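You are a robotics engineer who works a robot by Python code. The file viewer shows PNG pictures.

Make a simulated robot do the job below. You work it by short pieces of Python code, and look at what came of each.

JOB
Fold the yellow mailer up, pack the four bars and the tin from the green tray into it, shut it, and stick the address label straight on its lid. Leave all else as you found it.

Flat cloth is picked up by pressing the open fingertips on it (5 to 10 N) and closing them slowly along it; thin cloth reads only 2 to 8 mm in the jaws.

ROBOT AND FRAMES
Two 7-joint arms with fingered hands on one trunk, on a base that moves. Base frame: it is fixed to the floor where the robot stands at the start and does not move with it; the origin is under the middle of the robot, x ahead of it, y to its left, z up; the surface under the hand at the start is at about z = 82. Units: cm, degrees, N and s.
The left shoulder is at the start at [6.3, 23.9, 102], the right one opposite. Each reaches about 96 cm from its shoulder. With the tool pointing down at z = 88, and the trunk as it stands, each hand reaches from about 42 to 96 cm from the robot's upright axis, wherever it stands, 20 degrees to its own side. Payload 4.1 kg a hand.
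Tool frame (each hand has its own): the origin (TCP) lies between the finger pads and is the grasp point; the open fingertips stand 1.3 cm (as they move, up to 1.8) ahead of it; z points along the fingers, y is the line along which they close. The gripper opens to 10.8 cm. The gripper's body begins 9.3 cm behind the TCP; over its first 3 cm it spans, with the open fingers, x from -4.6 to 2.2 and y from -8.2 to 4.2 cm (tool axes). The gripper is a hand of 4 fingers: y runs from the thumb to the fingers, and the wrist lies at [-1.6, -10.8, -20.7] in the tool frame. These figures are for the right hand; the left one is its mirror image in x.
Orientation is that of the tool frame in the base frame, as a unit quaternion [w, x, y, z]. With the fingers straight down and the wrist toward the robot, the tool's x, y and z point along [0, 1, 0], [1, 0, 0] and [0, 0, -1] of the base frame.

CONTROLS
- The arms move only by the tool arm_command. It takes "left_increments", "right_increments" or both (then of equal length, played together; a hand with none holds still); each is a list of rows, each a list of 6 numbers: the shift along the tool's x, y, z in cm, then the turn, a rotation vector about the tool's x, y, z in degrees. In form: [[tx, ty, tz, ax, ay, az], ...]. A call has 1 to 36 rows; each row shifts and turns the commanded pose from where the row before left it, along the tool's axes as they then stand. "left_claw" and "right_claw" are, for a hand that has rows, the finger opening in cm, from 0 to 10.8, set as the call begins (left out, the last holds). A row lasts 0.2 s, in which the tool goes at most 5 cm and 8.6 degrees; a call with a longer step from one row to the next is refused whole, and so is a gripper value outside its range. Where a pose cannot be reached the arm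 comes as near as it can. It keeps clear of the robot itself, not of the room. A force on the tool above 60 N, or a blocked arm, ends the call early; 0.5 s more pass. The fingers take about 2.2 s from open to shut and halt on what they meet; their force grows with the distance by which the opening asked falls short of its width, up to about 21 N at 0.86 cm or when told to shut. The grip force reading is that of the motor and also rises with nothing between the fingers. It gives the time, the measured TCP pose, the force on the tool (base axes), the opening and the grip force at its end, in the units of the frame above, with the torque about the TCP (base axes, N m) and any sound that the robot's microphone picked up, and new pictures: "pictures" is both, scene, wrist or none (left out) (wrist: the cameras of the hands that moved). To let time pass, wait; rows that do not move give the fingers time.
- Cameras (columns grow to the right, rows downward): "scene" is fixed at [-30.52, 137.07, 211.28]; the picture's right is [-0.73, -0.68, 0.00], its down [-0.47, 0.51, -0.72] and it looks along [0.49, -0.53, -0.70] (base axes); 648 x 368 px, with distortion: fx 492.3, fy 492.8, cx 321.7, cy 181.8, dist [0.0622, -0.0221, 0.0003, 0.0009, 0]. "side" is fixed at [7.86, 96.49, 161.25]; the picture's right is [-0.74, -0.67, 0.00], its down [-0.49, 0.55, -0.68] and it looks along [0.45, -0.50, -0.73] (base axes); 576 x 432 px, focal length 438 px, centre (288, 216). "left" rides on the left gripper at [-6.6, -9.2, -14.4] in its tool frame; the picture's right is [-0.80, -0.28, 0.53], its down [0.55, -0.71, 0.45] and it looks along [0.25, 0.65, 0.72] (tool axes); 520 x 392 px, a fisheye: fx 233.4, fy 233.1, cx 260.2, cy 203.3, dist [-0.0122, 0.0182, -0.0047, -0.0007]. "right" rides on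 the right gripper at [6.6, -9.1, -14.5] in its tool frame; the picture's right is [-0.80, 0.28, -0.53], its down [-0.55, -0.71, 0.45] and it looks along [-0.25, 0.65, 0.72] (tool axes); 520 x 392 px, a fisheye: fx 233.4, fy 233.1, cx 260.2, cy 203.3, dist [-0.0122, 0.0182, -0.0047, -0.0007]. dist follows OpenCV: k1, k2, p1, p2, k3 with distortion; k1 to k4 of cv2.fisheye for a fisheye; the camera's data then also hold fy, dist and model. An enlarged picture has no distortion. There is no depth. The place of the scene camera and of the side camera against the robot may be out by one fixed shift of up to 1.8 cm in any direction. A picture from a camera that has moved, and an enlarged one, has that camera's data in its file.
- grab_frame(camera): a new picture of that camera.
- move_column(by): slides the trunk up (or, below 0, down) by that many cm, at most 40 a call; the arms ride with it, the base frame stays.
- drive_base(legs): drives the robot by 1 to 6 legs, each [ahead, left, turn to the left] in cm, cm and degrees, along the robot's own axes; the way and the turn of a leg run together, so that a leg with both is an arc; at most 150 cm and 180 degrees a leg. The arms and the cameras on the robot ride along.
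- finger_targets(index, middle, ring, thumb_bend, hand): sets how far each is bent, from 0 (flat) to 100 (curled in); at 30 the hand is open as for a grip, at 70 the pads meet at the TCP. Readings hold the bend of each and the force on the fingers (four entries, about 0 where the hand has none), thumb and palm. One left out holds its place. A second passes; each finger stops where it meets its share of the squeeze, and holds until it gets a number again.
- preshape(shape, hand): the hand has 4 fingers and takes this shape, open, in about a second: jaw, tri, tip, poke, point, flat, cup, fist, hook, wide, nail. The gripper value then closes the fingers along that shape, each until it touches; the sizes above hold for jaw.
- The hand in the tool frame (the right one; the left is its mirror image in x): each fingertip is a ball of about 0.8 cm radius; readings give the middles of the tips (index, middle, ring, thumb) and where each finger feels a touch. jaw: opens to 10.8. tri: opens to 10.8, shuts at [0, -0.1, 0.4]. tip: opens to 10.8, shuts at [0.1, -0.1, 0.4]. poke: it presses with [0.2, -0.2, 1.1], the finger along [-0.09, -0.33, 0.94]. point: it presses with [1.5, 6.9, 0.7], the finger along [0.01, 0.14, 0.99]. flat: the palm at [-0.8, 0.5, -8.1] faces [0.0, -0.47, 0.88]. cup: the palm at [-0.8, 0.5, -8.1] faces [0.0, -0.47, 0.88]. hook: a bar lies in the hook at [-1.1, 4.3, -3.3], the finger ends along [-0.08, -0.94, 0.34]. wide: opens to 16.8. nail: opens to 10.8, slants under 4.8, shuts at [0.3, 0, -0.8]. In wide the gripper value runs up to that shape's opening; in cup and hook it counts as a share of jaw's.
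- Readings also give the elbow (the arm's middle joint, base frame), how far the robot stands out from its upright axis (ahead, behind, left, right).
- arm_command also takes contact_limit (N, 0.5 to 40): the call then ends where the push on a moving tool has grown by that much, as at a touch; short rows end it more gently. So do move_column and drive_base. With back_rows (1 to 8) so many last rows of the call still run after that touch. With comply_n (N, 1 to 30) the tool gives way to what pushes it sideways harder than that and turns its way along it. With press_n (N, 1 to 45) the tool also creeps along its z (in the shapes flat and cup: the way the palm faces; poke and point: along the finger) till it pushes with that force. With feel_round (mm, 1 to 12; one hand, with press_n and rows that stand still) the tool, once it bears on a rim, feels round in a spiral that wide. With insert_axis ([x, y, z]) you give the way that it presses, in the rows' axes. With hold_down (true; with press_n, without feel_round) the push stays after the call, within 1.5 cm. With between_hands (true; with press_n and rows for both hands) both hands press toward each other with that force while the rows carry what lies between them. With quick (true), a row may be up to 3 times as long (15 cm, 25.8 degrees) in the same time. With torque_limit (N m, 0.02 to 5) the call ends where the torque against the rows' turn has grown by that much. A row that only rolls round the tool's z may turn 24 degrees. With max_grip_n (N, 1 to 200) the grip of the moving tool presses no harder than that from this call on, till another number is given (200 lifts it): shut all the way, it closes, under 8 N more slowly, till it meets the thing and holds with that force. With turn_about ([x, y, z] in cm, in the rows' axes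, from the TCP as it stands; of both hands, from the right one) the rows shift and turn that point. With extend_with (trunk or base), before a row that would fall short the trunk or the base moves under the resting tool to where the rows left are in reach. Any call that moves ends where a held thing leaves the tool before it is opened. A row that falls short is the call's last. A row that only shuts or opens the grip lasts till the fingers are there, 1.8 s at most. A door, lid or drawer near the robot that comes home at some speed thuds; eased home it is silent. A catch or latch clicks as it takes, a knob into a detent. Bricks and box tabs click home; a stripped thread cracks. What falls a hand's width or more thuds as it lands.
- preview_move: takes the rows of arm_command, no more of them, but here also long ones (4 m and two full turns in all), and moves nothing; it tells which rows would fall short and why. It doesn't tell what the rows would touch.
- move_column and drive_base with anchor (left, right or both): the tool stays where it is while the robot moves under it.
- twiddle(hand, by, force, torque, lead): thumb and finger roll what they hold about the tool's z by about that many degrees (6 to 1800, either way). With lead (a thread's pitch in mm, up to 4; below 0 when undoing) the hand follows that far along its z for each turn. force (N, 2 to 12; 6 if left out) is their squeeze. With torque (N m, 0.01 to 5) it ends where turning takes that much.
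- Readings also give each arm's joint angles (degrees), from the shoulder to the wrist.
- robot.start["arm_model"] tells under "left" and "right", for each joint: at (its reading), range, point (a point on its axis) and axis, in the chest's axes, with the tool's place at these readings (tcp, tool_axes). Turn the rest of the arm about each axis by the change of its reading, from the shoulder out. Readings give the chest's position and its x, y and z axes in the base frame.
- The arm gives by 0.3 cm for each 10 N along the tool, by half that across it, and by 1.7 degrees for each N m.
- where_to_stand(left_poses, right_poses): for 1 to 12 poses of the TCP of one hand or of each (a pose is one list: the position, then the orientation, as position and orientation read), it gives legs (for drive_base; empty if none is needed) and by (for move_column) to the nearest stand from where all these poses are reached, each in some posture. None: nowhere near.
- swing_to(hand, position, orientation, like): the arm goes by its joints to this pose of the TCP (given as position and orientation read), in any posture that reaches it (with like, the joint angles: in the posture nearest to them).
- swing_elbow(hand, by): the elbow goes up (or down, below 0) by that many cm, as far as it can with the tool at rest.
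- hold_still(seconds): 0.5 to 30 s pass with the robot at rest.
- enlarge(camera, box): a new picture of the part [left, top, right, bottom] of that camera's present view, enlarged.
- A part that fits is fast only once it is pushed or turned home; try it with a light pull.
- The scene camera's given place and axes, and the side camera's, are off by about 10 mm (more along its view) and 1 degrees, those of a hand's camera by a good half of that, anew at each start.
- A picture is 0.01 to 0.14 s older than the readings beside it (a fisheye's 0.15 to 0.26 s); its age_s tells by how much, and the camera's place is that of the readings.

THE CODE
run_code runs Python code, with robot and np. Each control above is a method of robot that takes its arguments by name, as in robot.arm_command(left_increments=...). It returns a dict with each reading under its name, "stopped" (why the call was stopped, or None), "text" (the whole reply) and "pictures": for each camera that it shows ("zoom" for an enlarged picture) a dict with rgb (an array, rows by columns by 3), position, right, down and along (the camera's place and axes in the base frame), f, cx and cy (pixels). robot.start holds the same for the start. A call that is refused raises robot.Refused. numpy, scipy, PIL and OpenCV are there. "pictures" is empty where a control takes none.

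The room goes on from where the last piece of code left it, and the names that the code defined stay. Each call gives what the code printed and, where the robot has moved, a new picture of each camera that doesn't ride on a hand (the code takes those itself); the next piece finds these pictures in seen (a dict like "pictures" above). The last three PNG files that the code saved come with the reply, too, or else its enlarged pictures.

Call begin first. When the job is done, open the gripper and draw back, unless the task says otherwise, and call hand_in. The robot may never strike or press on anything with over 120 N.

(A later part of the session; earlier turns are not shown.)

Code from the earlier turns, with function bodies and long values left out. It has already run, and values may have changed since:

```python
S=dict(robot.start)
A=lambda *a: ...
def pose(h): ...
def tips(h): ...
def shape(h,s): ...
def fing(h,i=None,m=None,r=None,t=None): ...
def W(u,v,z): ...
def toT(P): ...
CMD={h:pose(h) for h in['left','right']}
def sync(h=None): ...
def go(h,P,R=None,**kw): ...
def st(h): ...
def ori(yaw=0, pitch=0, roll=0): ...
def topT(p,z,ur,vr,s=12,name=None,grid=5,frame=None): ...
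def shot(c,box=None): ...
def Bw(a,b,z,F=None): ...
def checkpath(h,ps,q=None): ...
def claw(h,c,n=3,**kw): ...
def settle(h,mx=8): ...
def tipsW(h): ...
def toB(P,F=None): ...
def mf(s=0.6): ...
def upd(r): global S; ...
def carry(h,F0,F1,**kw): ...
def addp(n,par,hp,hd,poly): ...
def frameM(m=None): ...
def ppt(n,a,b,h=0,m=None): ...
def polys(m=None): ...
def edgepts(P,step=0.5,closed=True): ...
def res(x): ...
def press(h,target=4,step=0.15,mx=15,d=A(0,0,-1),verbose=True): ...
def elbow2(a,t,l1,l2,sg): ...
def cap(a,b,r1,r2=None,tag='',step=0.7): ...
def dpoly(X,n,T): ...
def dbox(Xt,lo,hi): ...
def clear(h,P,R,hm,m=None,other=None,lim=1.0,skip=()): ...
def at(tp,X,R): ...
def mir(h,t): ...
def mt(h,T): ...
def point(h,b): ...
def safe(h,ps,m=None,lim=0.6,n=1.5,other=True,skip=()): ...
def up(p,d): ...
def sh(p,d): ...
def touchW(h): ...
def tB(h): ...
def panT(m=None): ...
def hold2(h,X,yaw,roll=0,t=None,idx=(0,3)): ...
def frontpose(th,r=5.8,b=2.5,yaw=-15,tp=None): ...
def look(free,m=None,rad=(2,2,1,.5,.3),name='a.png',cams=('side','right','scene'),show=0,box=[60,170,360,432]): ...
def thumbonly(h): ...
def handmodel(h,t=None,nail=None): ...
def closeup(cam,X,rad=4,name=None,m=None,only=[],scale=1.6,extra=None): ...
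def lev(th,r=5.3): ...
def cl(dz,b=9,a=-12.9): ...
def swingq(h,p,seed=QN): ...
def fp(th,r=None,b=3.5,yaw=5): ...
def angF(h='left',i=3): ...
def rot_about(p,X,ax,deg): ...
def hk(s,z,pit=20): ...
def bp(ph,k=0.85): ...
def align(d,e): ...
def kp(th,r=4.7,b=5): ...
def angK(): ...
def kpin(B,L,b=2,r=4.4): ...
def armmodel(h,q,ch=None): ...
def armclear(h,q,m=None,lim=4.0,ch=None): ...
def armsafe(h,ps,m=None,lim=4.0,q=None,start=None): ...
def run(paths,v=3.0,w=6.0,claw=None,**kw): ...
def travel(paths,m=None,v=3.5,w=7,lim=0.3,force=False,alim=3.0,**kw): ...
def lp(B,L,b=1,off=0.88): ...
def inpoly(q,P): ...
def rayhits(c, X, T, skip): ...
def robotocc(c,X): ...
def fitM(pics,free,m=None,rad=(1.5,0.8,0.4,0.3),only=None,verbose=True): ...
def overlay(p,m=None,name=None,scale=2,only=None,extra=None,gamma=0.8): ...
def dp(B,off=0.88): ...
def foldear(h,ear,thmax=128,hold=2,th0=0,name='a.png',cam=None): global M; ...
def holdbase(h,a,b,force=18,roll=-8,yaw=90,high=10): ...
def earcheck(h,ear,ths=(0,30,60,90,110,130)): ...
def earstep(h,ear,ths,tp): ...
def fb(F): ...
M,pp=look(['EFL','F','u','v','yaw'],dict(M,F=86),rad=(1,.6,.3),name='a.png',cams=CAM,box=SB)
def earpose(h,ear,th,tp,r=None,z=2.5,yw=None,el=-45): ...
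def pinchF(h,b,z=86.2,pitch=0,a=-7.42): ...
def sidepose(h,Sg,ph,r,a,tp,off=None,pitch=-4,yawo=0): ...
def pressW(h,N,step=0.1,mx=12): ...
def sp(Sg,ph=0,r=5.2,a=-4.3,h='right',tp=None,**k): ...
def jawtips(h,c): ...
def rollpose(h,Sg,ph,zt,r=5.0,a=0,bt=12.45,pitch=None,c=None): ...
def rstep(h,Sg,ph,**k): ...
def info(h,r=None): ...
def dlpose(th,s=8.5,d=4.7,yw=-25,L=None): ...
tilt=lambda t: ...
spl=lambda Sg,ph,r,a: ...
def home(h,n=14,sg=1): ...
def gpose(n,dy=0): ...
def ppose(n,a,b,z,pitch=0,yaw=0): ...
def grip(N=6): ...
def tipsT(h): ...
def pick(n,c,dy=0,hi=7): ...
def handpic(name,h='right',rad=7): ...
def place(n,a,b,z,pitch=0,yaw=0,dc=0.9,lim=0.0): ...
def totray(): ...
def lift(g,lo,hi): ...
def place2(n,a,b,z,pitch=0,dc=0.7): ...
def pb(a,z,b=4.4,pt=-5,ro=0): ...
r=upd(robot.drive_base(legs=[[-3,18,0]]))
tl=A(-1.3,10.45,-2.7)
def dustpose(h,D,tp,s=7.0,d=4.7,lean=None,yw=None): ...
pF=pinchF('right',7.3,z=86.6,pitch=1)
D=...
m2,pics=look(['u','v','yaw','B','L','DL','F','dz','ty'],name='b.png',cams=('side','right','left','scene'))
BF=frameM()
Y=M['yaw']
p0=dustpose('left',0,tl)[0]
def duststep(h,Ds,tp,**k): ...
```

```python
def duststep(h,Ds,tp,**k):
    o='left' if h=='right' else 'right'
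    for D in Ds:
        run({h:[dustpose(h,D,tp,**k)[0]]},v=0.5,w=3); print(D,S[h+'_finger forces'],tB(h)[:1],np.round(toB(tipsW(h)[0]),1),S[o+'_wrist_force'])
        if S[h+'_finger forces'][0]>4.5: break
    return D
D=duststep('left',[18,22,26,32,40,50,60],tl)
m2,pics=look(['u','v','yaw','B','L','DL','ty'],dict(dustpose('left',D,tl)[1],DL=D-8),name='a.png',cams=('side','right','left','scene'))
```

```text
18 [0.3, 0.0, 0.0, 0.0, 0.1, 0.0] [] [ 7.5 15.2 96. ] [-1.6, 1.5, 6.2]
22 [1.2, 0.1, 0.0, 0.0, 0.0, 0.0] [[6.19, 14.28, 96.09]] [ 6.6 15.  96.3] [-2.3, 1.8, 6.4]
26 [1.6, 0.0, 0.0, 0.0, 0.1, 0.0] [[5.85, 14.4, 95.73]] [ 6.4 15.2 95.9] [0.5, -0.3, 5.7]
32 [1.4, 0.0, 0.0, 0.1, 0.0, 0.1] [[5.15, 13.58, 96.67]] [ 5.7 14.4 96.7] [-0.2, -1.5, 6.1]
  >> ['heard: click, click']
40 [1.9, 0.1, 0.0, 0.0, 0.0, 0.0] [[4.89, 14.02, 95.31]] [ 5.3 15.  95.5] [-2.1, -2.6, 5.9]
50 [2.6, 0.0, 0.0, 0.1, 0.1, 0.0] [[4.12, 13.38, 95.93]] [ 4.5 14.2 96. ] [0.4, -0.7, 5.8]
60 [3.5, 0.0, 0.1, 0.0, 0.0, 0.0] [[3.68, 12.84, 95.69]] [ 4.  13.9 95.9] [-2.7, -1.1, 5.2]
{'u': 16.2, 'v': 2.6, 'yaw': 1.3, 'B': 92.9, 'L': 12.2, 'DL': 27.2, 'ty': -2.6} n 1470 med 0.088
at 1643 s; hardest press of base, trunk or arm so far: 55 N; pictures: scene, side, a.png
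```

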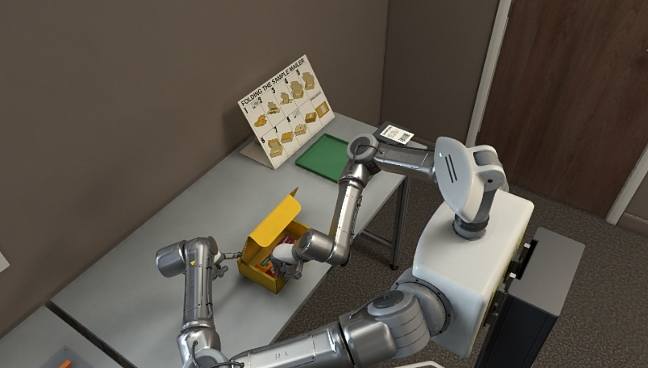

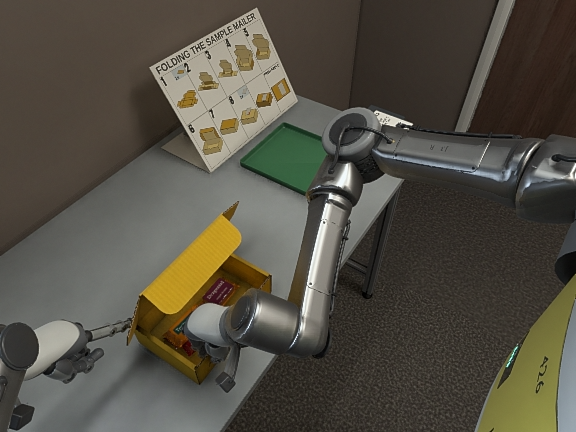

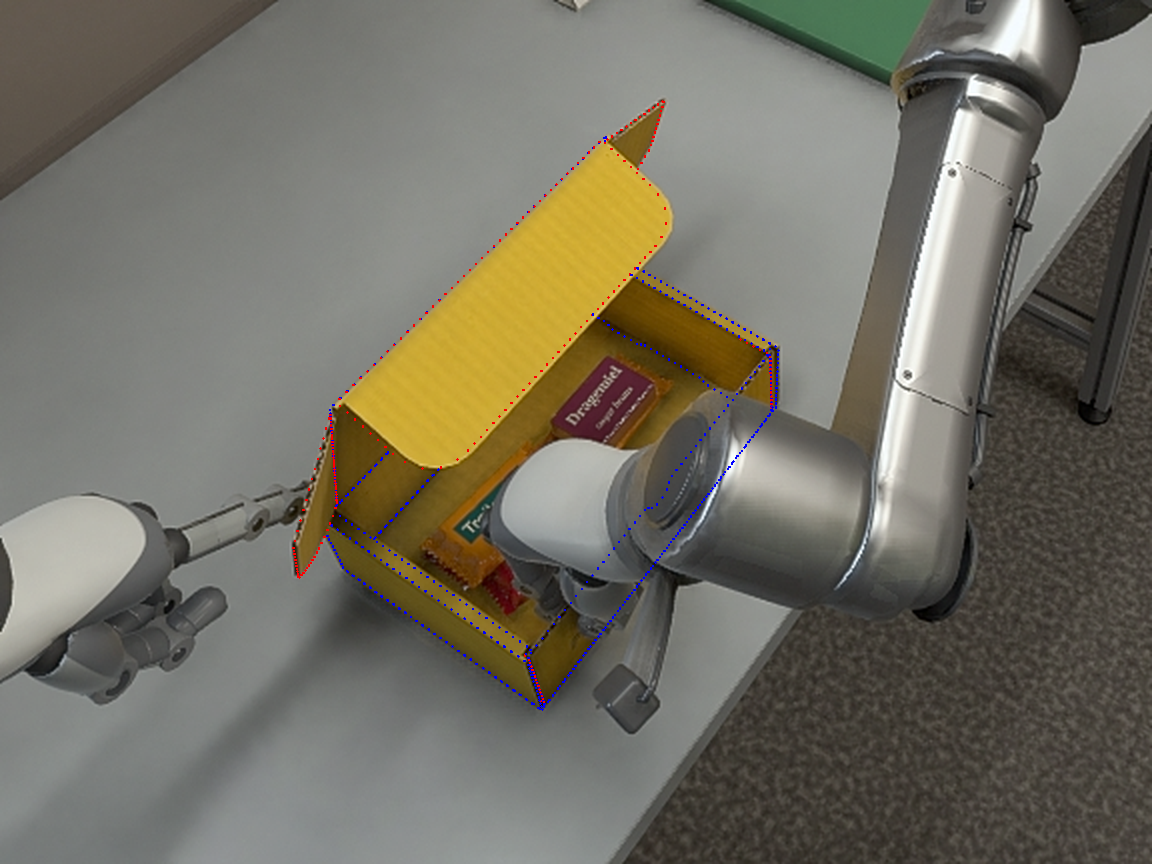

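```python
run({'left':[dustpose('left',D,tl)[0] for D in(45,30,18,5)]},v=0.6,w=4); print(S['left_finger forces'])
pressW('right',10)
m2,pics=look(['u','v','yaw','B','L','DL','ty','dz'],dict(M,L=0,DL=16,yaw=0),name='a.png',cams=('side','right','left','scene')); M.update(m2); BF=frameM(); Y=M['yaw']
st('right'); print(tB('right'))
```

```text
[0.1, 0.0, 0.1, 0.1, 0.0, 0.0]
pressW right [ 0.8  -2.65 10.76] [13.7, 4.3, 3.1, 0.1, 19.7, 0.1] [ 8.76  9.57 86.1 ]
{'u': 16.2, 'v': 2.7, 'yaw': 1.3, 'B': 93.5, 'L': -0.9, 'DL': 18.2, 'ty': -0.8, 'dz': 0.3} n 1613 med 0.048
right uvz [ 8.76  9.68 86.43] err [0.   0.11 0.33] F [ 1.9 -2.6 10.3] ff [13.7, 4.3, 3.1, 0.1, 19.7, 0.1] q [72, 24, -97, 114, 28, -88, 114]
[[-7.37, 7.94, 85.99], [-7.33, 6.27, 86.04], [-7.3, 4.34, 86.32], [-7.6, 7.22, 86.16]]
at 1650 s; hardest press of base, trunk or arm so far: 55 N; pictures: scene, side, a.png
```

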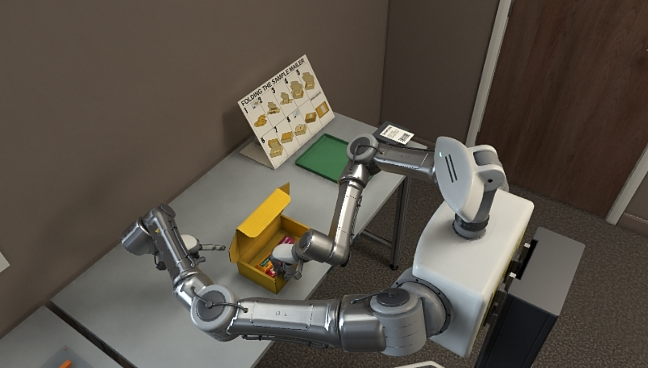

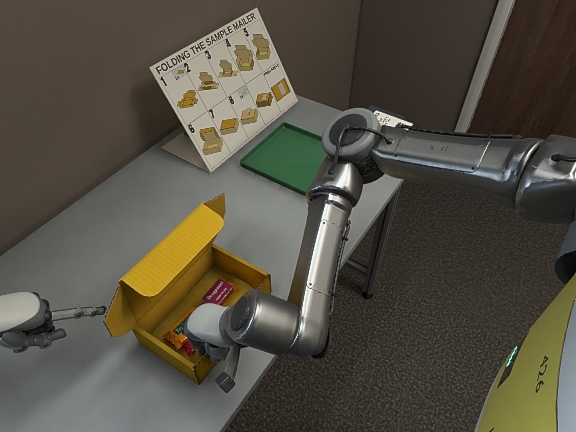

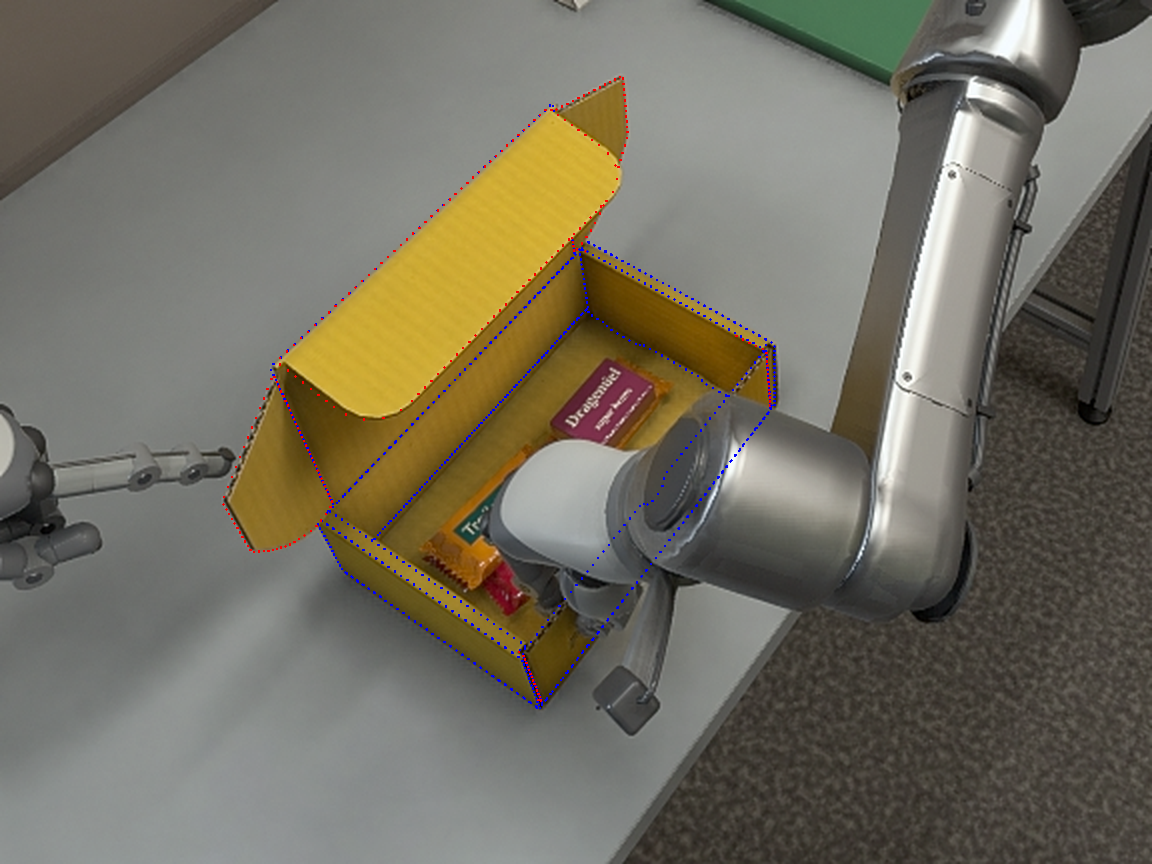

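```python
def onpanel(n,X,m):
    R,t=panT(m)[n]; return R.T@(np.asarray(X)-t)
def dustloop(h,m,Dto,nmax=12,push=0.7,s=6.4,d=5.05,name='a.png',dD=5):
    sd='L' if h=='left' else 'R'; sg=1 if sd=='L' else -1; n='D'+sd; o='left' if h=='right' else 'right'
    for k in range(nmax):
        tp=0.5*tips(h)[0]+0.5*A(-1.3*sg,10.45,-2.7)
        X=ppt(n,14.25+s,sg*(10.5+d),-0.88+push,m)
        yw=np.interp(m[n],[0,20,80],[100,95,68])
        run({h:[at(tp,X,ori(m['yaw']-sg*yw,-4))]*2},v=0.5,w=3)
        pp=[shot('side',[60,170,360,432]),shot(o),shot(h),shot('scene',[180,150,390,340])]
        m=fitM(pp,['u','v','yaw','ty','B','L',n],dict(m,**{n:m[n]+dD}),rad=(1.5,1,.5,.3),verbose=False)
        q=onpanel(n,tipsW(h)[0],m)
        print({k_:round(m[k_],1) for k_ in('yaw','ty','B','L',n)},'tip s,d,h',np.round([q[0]-14.25,abs(q[1])-10.5,q[2]],1),S[h+'_finger forces'][0],S[o+'_wrist_force'])
        if m[n]>Dto-1.5 or S[h+'_finger forces'][0]>4.5 or m['L']>22: break
    overlay(pp[0],m,name); return m
run({'left':[at(tl,ppt('DL',14.25+6.4,10.5+5.05,-1.2),ori(Y-95,-4))]},v=0.6)
md=dustloop('left',dict(M),60,8,dD=3)
```

```text
{'yaw': 1.5, 'ty': -0.7, 'B': 92.9, 'L': 1.6, 'DL': 27.3} tip s,d,h [ 6.6  4.7 -1.2] 1.1 [-0.5, -4.9, 8.4]
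{'yaw': 1.7, 'ty': -1.1, 'B': 93.4, 'L': 2.5, 'DL': 29.0} tip s,d,h [ 6.8  4.  -1.1] 0.9 [1.3, -1.6, 7.5]
{'yaw': 1.8, 'ty': -0.5, 'B': 92.7, 'L': 5.3, 'DL': 30.7} tip s,d,h [ 5.8  5.4 -1.1] 1.4 [-0.5, -2.5, 8.4]
{'yaw': 2.3, 'ty': -1.5, 'B': 92.1, 'L': 4.8, 'DL': 47.6} tip s,d,h [ 6.7  5.  -1.1] 2.4 [-1.8, -3.2, 7.2]
{'yaw': 2.2, 'ty': -2.5, 'B': 92.1, 'L': 5.4, 'DL': 52.8} tip s,d,h [ 6.2  4.6 -1.1] 2.4 [-3.2, -3.1, 7.5]
{'yaw': 2.1, 'ty': -0.3, 'B': 91.8, 'L': 7.1, 'DL': 66.3} tip s,d,h [ 6.5  5.5 -1.3] 1.6 [-0.9, -1.7, 5.2]
at 1666 s; hardest press of base, trunk or arm so far: 55 N; pictures: scene, side, a.png
```

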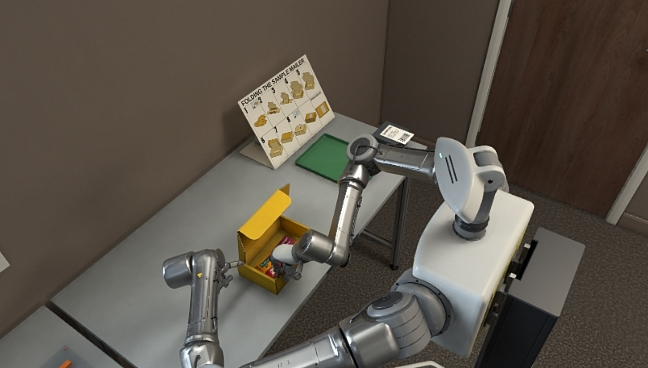

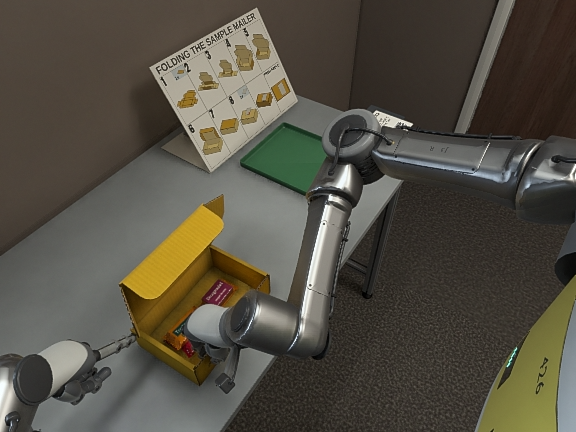

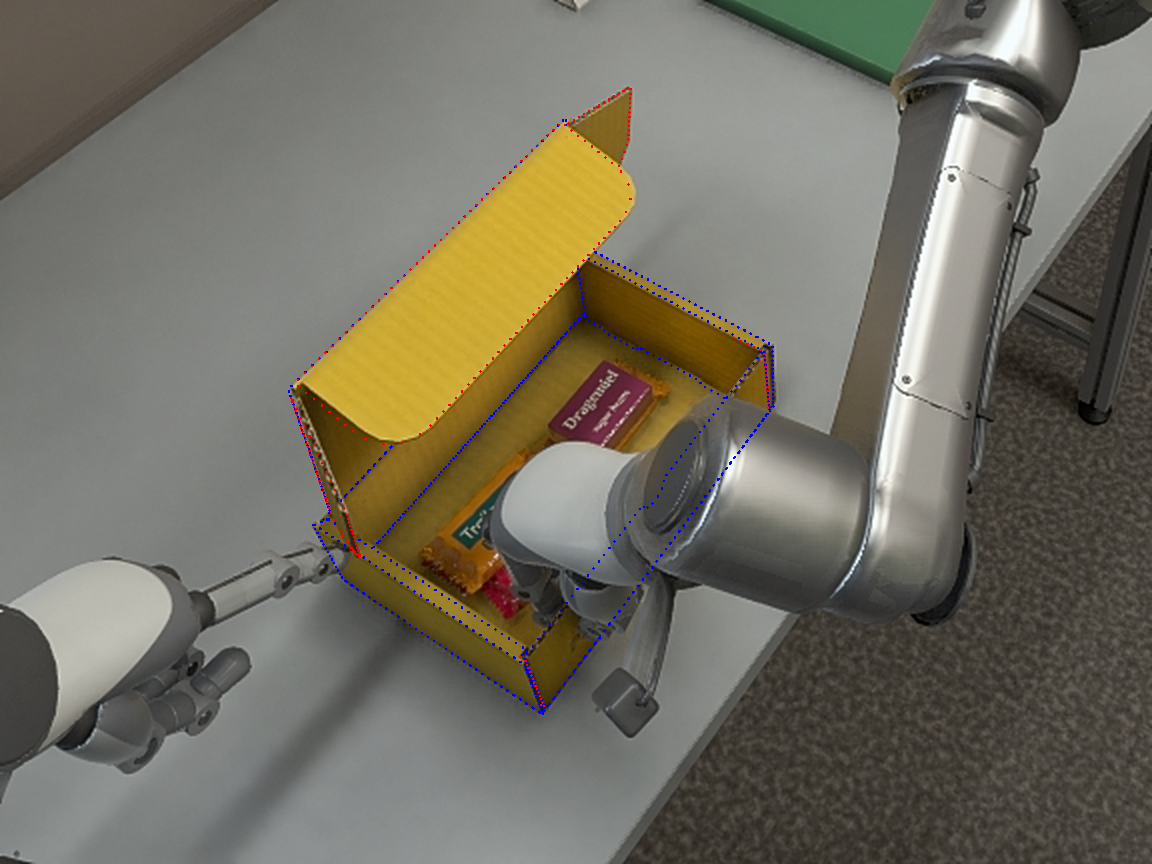

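```python
md=dustloop('left',md,124,12,push=0.55,d=4.6,s=6.6,dD=8)
```

```text
{'yaw': 2.1, 'ty': -0.5, 'B': 92.9, 'L': 1.3, 'DL': 77.0} tip s,d,h [ 6.   5.  -1.1] 1.9 [-0.6, -1.9, 6.7]
{'yaw': 2.1, 'ty': -0.5, 'B': 93.2, 'L': -1.3, 'DL': 86.1} tip s,d,h [ 6.2  4.9 -0.9] 2.0 [-1.7, -2.1, 6.4]
{'yaw': 2.1, 'ty': -0.5, 'B': 93.4, 'L': -5.3, 'DL': 94.7} tip s,d,h [ 6.6  3.9 -1. ] 1.7 [-0.2, -1.7, 6.7]
{'yaw': 2.1, 'ty': -0.5, 'B': 93.5, 'L': -4.1, 'DL': 103.1} tip s,d,h [ 6.7  4.1 -0.9] 1.9 [-0.4, -2.5, 7.0]
{'yaw': 2.1, 'ty': -0.2, 'B': 93.8, 'L': -6.1, 'DL': 118.5} tip s,d,h [ 7.3  5.  -1.2] 1.8 [0.3, -2.1, 6.7]
{'yaw': 2.1, 'ty': -0.3, 'B': 93.5, 'L': -5.6, 'DL': 126.0} tip s,d,h [ 6.7  5.  -1.1] 2.1 [-0.3, -1.0, 6.1]
at 1677 s; hardest press of base, trunk or arm so far: 55 N; pictures: scene, side, a.png
```

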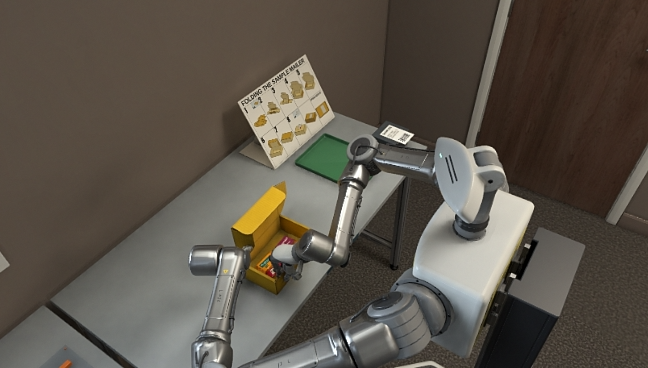

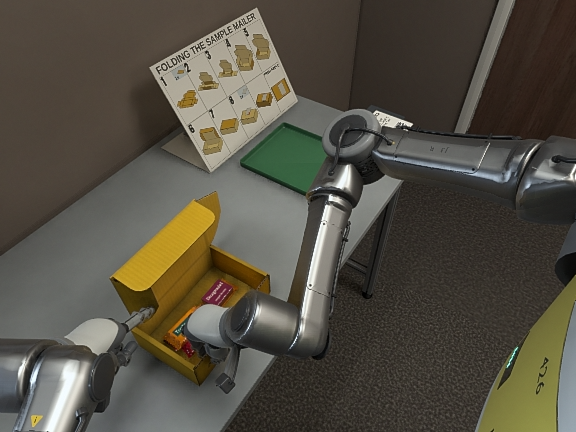

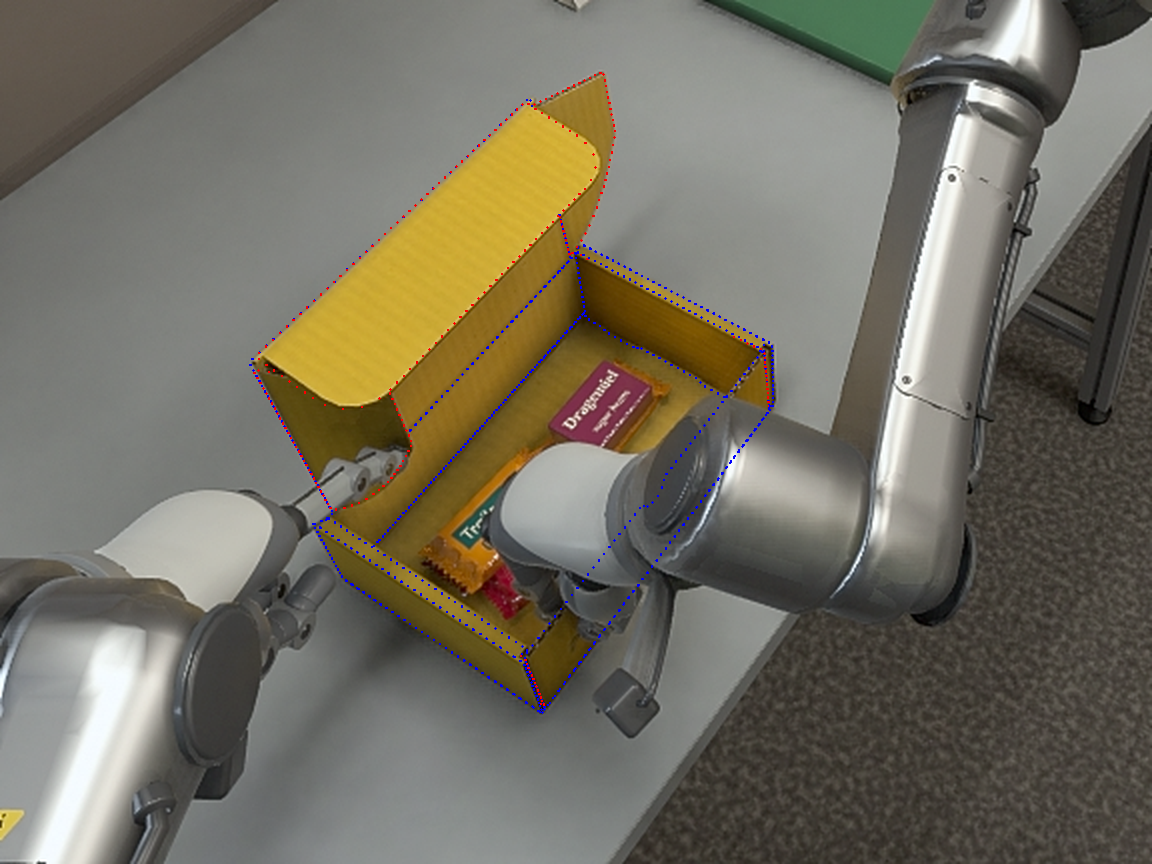

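```python
def dustat(h,m,D,L=None,s=6.6,d=4.6):
    sd='L' if h=='left' else 'R'; sg=1 if sd=='L' else -1; n='D'+sd
    mm=dict(m,**{n:D}); 
    if L is not None: mm['L']=L
    return at(A(-1.3*sg,10.45,-2.7),ppt(n,14.25+s,sg*(10.5+d),-0.95,mm),ori(m['yaw']-sg*np.interp(D,[0,20,80],[100,95,68]),-4))
run({'left':[dustat('left',md,D,L) for D,L in[(112,-4),(98,-2),(84,-1),(72,-1)]]},v=0.9,w=4)
go('left',CMD['left'][0]+BF[1]@A(0,3,0))
m2,pics=look(['u','v','yaw','B','L','DL','ty','dz'],dict(md,L=-1,DL=90),name='a.png',cams=('side','right','left','scene')); M.update(m2); BF=frameM(); Y=M['yaw']
overlay(pics[1],M,'b.png');
```

```text
{'u': 16.1, 'v': 2.9, 'yaw': 2.0, 'B': 93.4, 'L': -4.4, 'DL': 85.1, 'ty': -0.1, 'dz': 0.2} n 1859 med 0.057
at 1680 s; hardest press of base, trunk or arm so far: 55 N; pictures: scene, side, a.png, b.png
```

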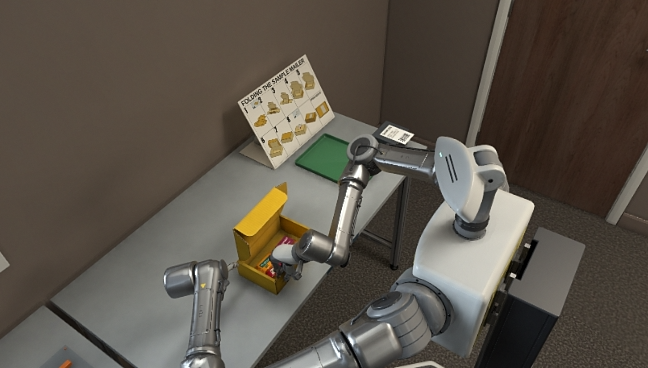

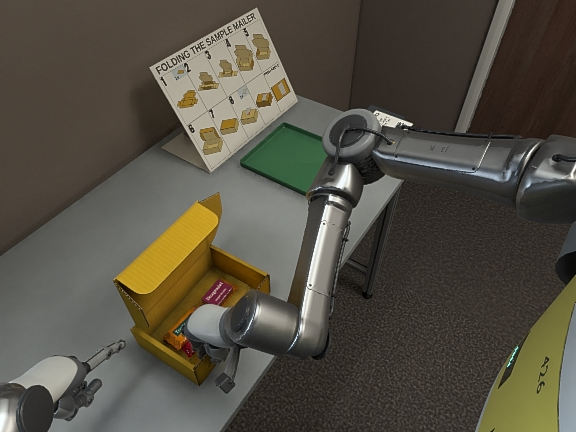

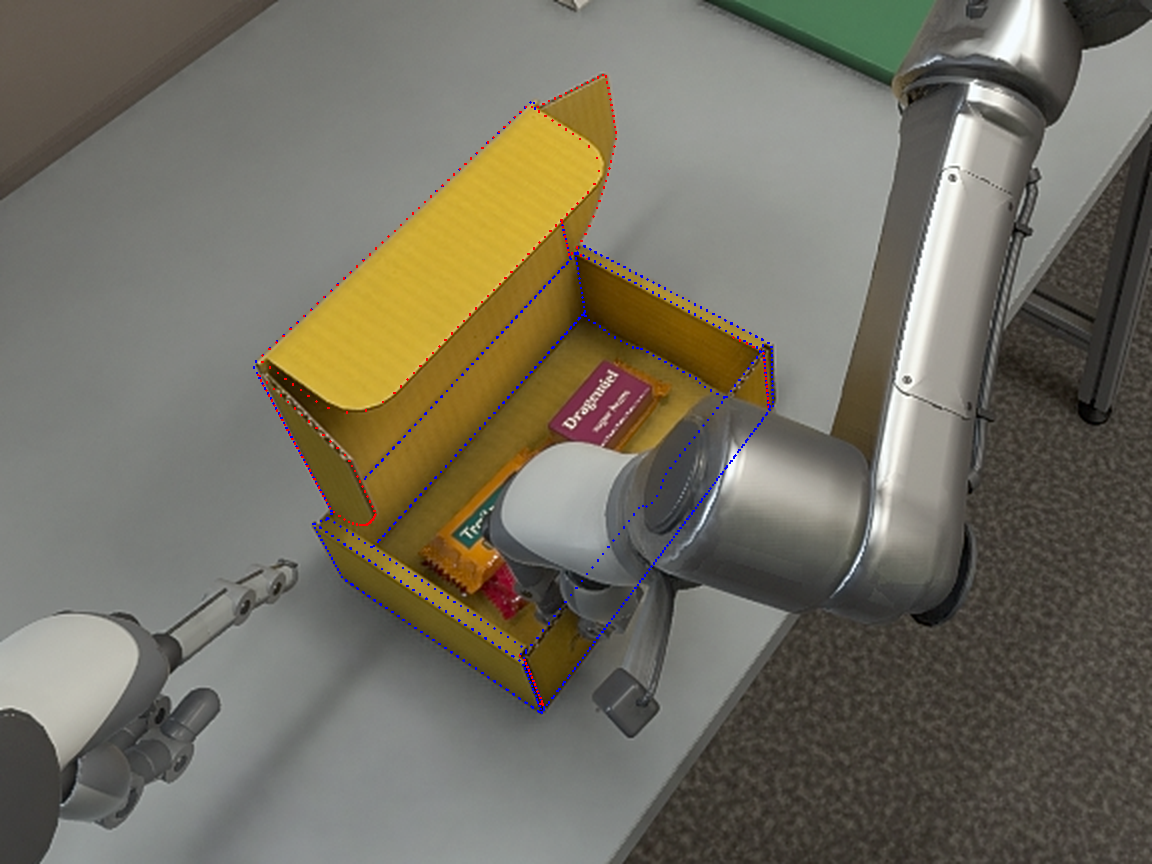

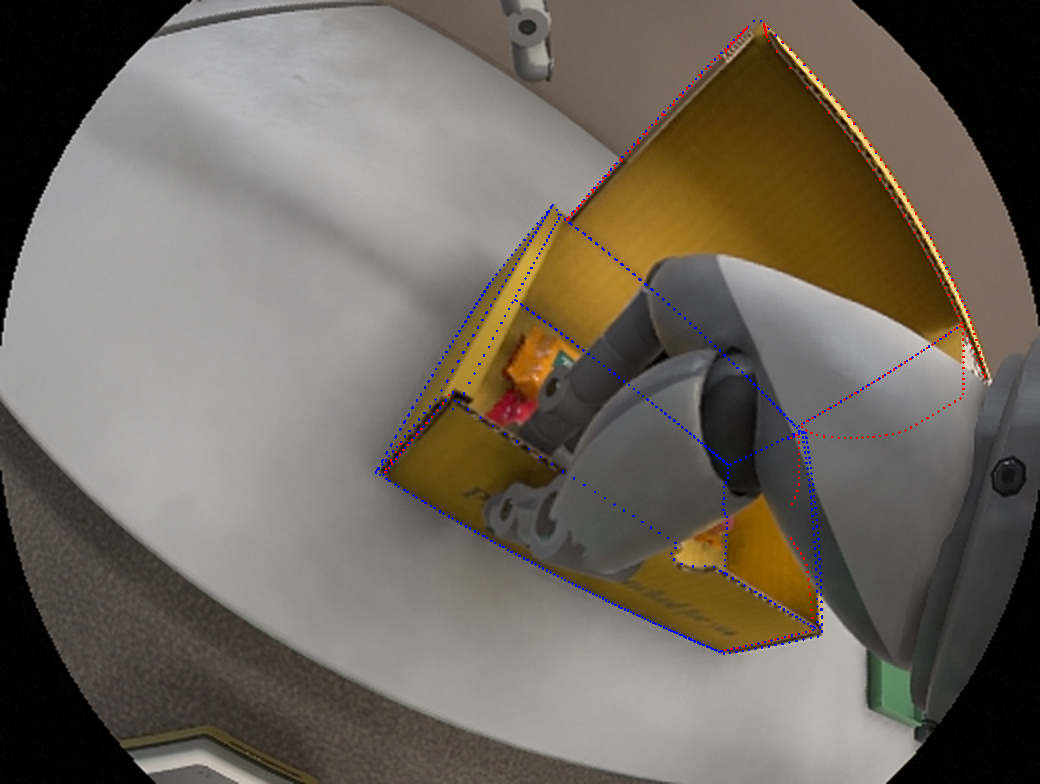

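```python
go('right',CMD['right'][0]+A(0,0,0.2)); claw('right',3.5,n=5); settle('right'); sync('right')
p0=CMD['right']
travel({'right':[up(p0,8),(Bw(-12,-12,97),ori(Y+30,0)),(Bw(-4,-32,99),ori(Y+75,0))]},lim=0.0)
travel({'left':[(Bw(-9,24,97),ori(Y-45,0))]})
shape('left','jaw'); claw('left',3.5); settle('left')
point('right',0)
if S['right_bend'][0]>2:
    fing('right',i=30); settle('right'); fing('right',i=0); settle('right')
tr=A(1.3,10.45,-2.7); print(tips('right')[0])
m2,pics=look(['u','v','yaw','B','L','DL','DR','ty','dz','F'],name='b.png',cams=('side','right','left','scene')); M.update(m2); BF=frameM(); Y=M['yaw']
pF=pinchF('left',-7.3,z=86.6,pitch=1)
print(checkpath('left',[up(pF,8),pF]))
travel({'left':[(Bw(-11,6,97),ori(Y-20,0)),up(sh(pF,BF[1]@A(-1,0,0)),8),up(pF,4),pF]})
claw('left',0,n=7,max_grip_n=200); settle('left'); pressW('left',9)
m2,pics=look(['u','v','yaw','B','L','DL','DR','ty','dz','F'],name='a.png',cams=('side','right','left','scene')); M.update(m2); BF=frameM(); Y=M['yaw']
for D in(-10,15,30,60,90,110,125):
    (P,R)=dustat('right',M,D); print(D,clear('right',P,R,handmodel('right'),dict(M,DR=D),(pose('left'),handmodel('left')),0.8),checkpath('right',[(P,R)])[0][::3])
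```

```text
[ 1.16 10.43 -2.7 ]
{'u': 16.0, 'v': 2.8, 'yaw': 2.5, 'B': 91.6, 'L': -2.9, 'DL': 84.7, 'DR': 2.2, 'ty': -0.9, 'dz': 0.1, 'F': 92.7} n 2557 med 0.057
[([64, 20, -76, 117, 29, -106, 101], np.float64(0.0), np.float64(0.0), 9, [-1.0, 30.0, 110.0]), ([62, 20, -86, 111, 24, -96, 106], np.float64(0.0), np.float64(0.0), 19, [-2.0, 30.0, 108.0])]
pressW left [-1.68  1.54 10.94] [10.7, 4.3, 2.4, 0.0, 19.8, 0.0] [ 8.93 -4.8  86.2 ]
{'u': 16.3, 'v': 2.5, 'yaw': -0.4, 'B': 90.2, 'L': -2.8, 'DL': 84.5, 'DR': 1.4, 'ty': -3.2, 'dz': -0.0, 'F': 94.9} n 1965 med 0.048
-10 {'DR:idx': 0.2, 'DR:idxtip': 0.2} ([74, 46, -69, 59, 119, -77, -78], 38)
15 {'DR:idx': 0.6, 'DR:idxtip': 0.2} ([72, 53, -72, 71, 119, -70, -70], 45)
30 {'DR:idx': 0.7, 'DR:idxtip': 0.2} ([72, 58, -75, 82, 119, -62, -61], 45)
60 {'DR:idxtip': 0.2} ([76, 67, -85, 101, 111, -45, -38], 43)
90 {'DR:idxtip': 0.2} ([81, 69, -96, 112, 97, -33, -14], 32)
110 {'DR:idxtip': 0.1} ([82, 67, -97, 113, 95, -32, -11], 31)
125 {'DR:idxtip': 0.1} ([83, 66, -97, 112, 94, -32, -9], 32)
at 1714 s; hardest press of base, trunk or arm so far: 55 N; pictures: scene, side, b.png, a.png
```

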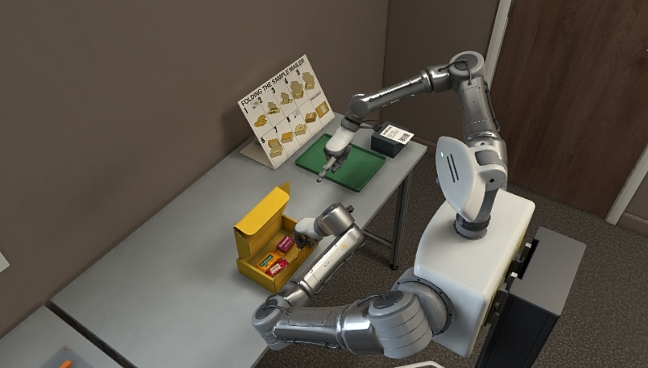

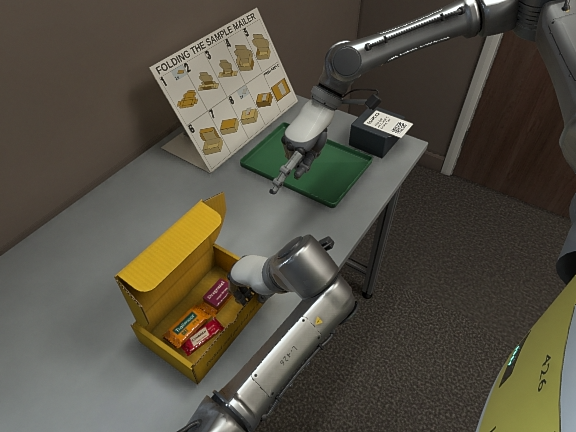

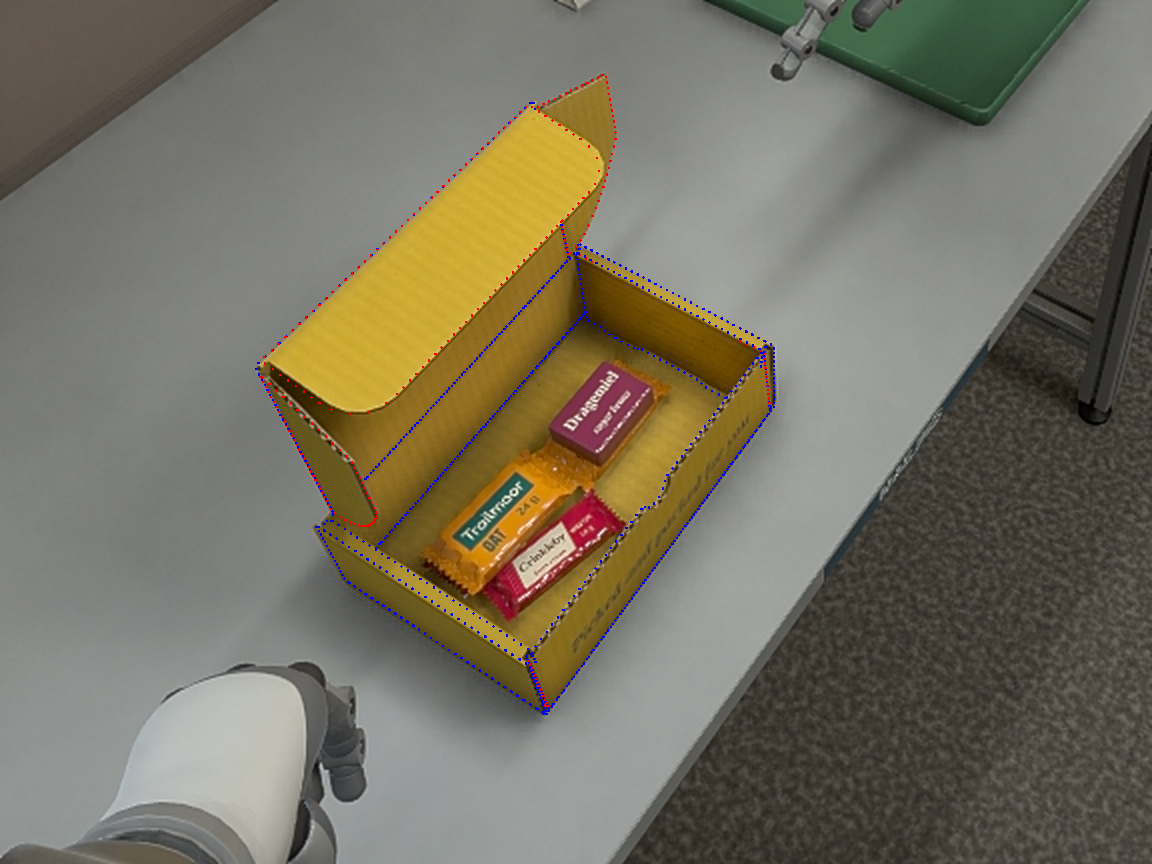

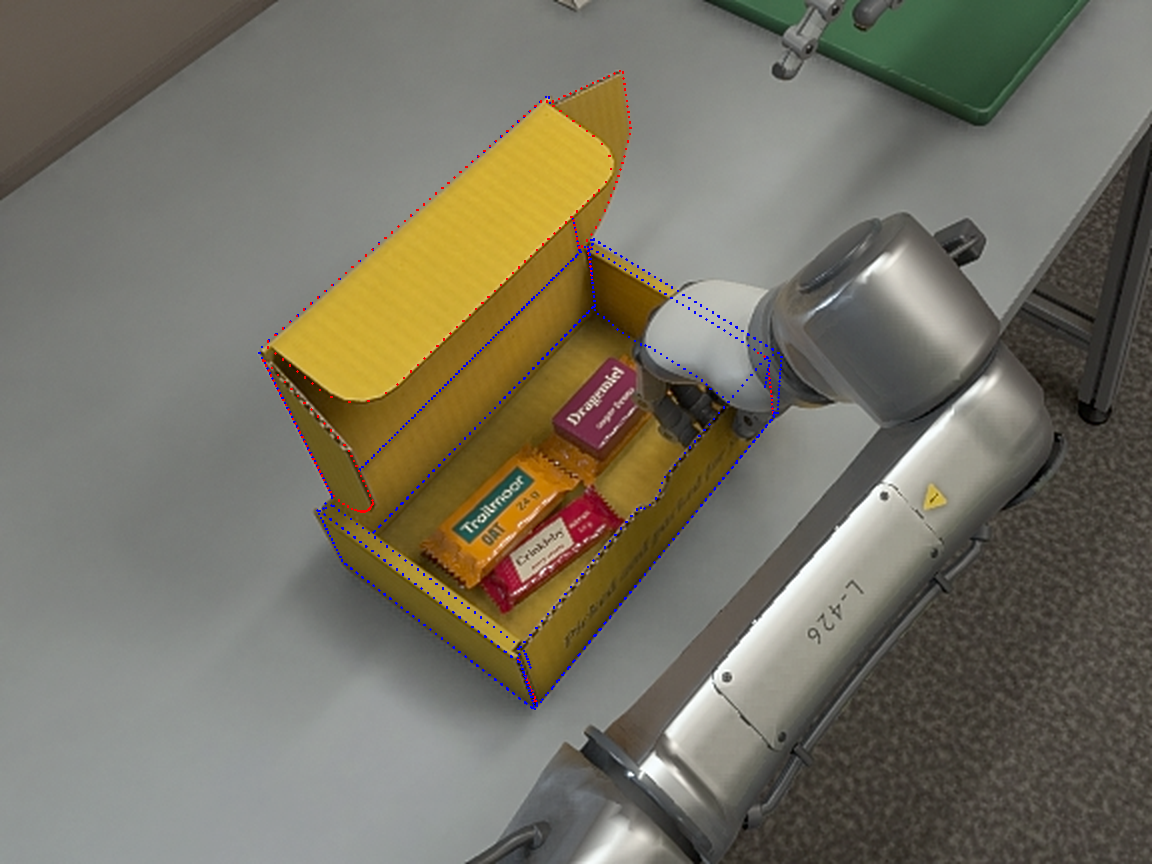

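```python
m2,pics=look(['u','v','yaw','B','L','ty','F'],dict(M,dz=0.3,ty=-2,F=93),name=None,cams=('side','right','left','scene')); M.update(m2); BF=frameM(); Y=M['yaw']
p0=dustat('right',M,-12,s=6.3,d=5.1)
travel({'right':[sh(p0,BF[1]@A(-3,-7,1)),sh(p0,BF[1]@A(0.3,-3.5,0)),p0]},v=2.5,lim=0.2)
md=dustloop('right',dict(M),60,12,dD=4,s=6.3,d=5.05)
```

```text
{'u': 16.1, 'v': 2.5, 'yaw': -0.4, 'B': 91.3, 'L': -1.9, 'ty': -1.0, 'F': 92.4} n 1918 med 0.052
{'yaw': 0.2, 'ty': -0.1, 'B': 90.1, 'L': 6.2, 'DR': 8.8} tip s,d,h [ 6.   5.2 -1.1] 1.2 [-0.4, 0.3, 10.0]
{'yaw': 0.2, 'ty': -0.7, 'B': 88.2, 'L': 13.7, 'DR': 14.6} tip s,d,h [ 6.3  4.7 -0.9] 2.1 [-0.7, 0.4, 7.9]
{'yaw': 0.1, 'ty': -2.5, 'B': 88.8, 'L': 14.6, 'DR': 19.2} tip s,d,h [ 6.1  4.9 -1.1] 2.4 [-1.6, -1.5, 9.0]
{'yaw': 0.3, 'ty': -4.6, 'B': 90.1, 'L': 13.9, 'DR': 22.1} tip s,d,h [ 6.3  4.7 -1. ] 2.8 [-4.5, -0.5, 8.9]
{'yaw': 0.1, 'ty': -2.1, 'B': 90.0, 'L': 14.7, 'DR': 26.5} tip s,d,h [ 5.8  5.  -1. ] 1.9 [2.0, 1.1, 9.2]
{'yaw': 0.3, 'ty': -11.5, 'B': 87.9, 'L': 10.7, 'DR': 36.5} tip s,d,h [ 6.   4.2 -1.1] 2.9 [-6.0, -0.7, 7.7]
{'yaw': 1.2, 'ty': -16.1, 'B': 81.6, 'L': 15.3, 'DR': 40.3} tip s,d,h [ 6.2  5.1 -0.5] 2.7 [-1.3, -0.7, 7.3]
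{'yaw': 0.6, 'ty': -12.2, 'B': 86.8, 'L': 5.8, 'DR': 53.2} tip s,d,h [ 6.6  4.5 -1.1] 2.0 [0.2, 1.8, 8.6]
{'yaw': 1.8, 'ty': -9.2, 'B': 89.4, 'L': 1.1, 'DR': 64.5} tip s,d,h [ 6.3  5.4 -1.1] 1.9 [-1.9, 0.5, 7.6]
at 1731 s; hardest press of base, trunk or arm so far: 55 N; pictures: scene, side, a.png
```

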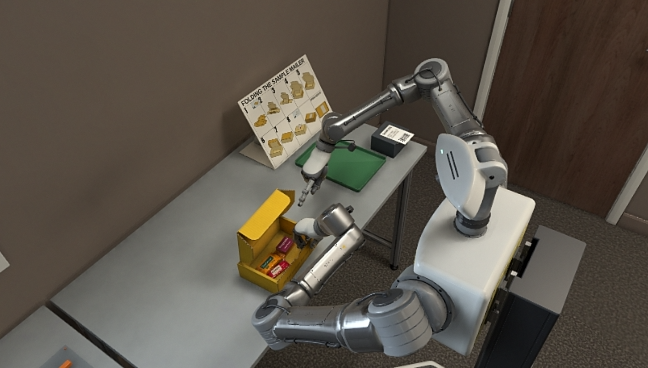

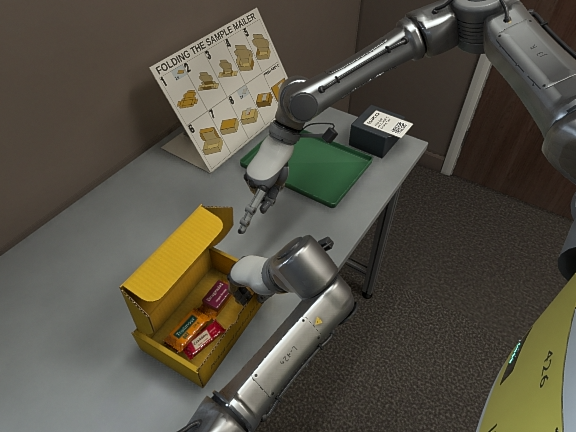

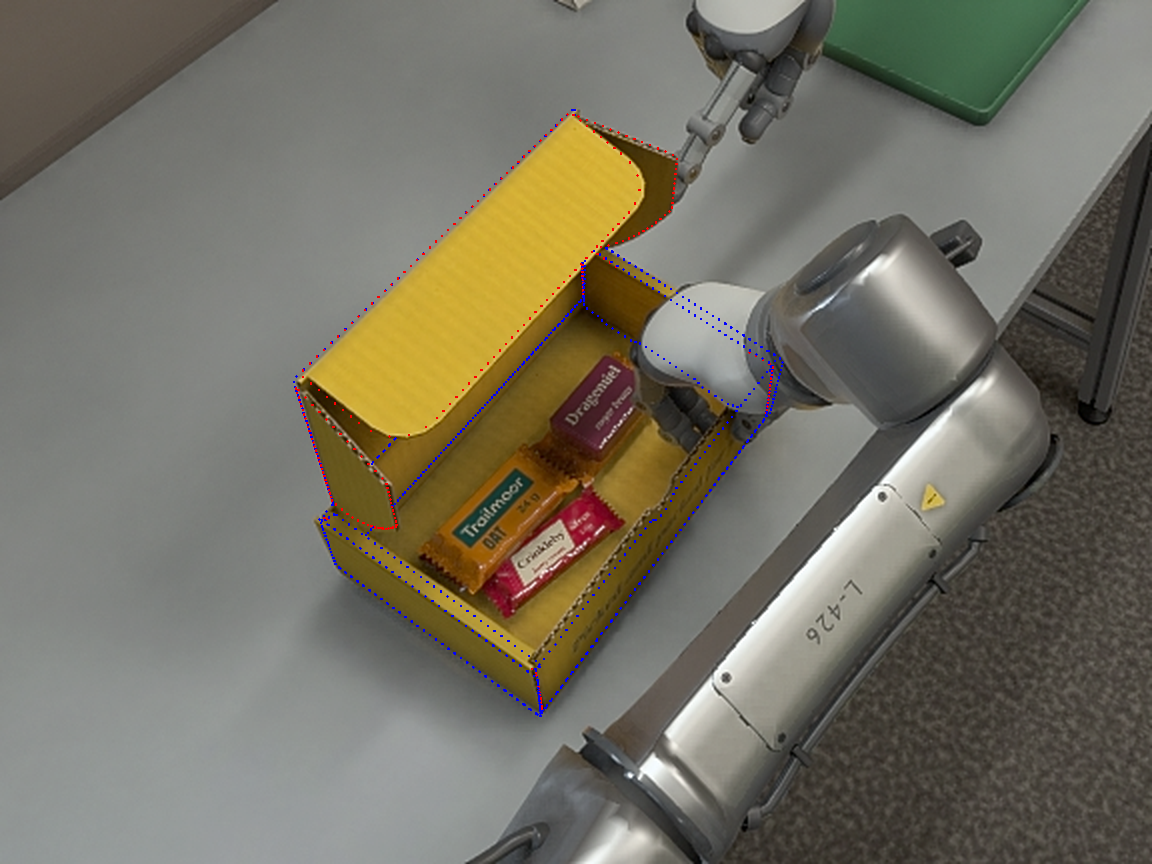

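```python
md,pics=look(['u','v','yaw','B','L','ty','dz','F','DR'],dict(md,dz=1.0),name='b.png',cams=('side','right','left','scene'))
print(tB('left'))
run({'left':[sh(CMD['left'],BF[1]@A(0.3,0,0.05))]},v=0.15); st('left'); st('right')
md,pics=look(['u','v','yaw','B','L','ty','dz','F','DR'],md,name='a.png',cams=('side','right','left','scene'))
print(np.round(onpanel('DR',tipsW('right')[0],md),1))
```

```text
{'u': 15.9, 'v': 3.1, 'yaw': 3.9, 'B': 89.3, 'L': 1.2, 'ty': -4.6, 'dz': 0.2, 'F': 97.3, 'DR': 43.8} n 1627 med 0.063
[[-7.06, -8.62, 86.18], [-7.16, -6.41, 86.23], [-7.32, -4.57, 86.65], [-7.43, -7.43, 86.27]]
left uvz [ 9.26 -4.89 86.45] err [ 0.04 -0.09  0.2 ] F [-3.9  0.3  7.7] ff [11.6, 3.2, 1.1, 0.1, 19.8, 0.1] q [51, 16, -76, 108, 14, -100, 94]
right uvz [ 17.07 -21.79  93.68] err [0.03 0.24 0.14] F [ 0.   0.2 -0.1] ff [0.0, 0.0, 0.0, 0.1, 0.0, 0.1] q [85, 67, -99, 102, 121, -39, -48]
{'u': 15.8, 'v': 2.9, 'yaw': 3.7, 'B': 90.3, 'L': 2.0, 'ty': -2.0, 'dz': -0.0, 'F': 94.7, 'DR': 37.6} n 1969 med 0.059
[ 21.1 -17.1   2.5]
at 1732 s; hardest press of base, trunk or arm so far: 55 N; pictures: scene, side, b.png, a.png
```

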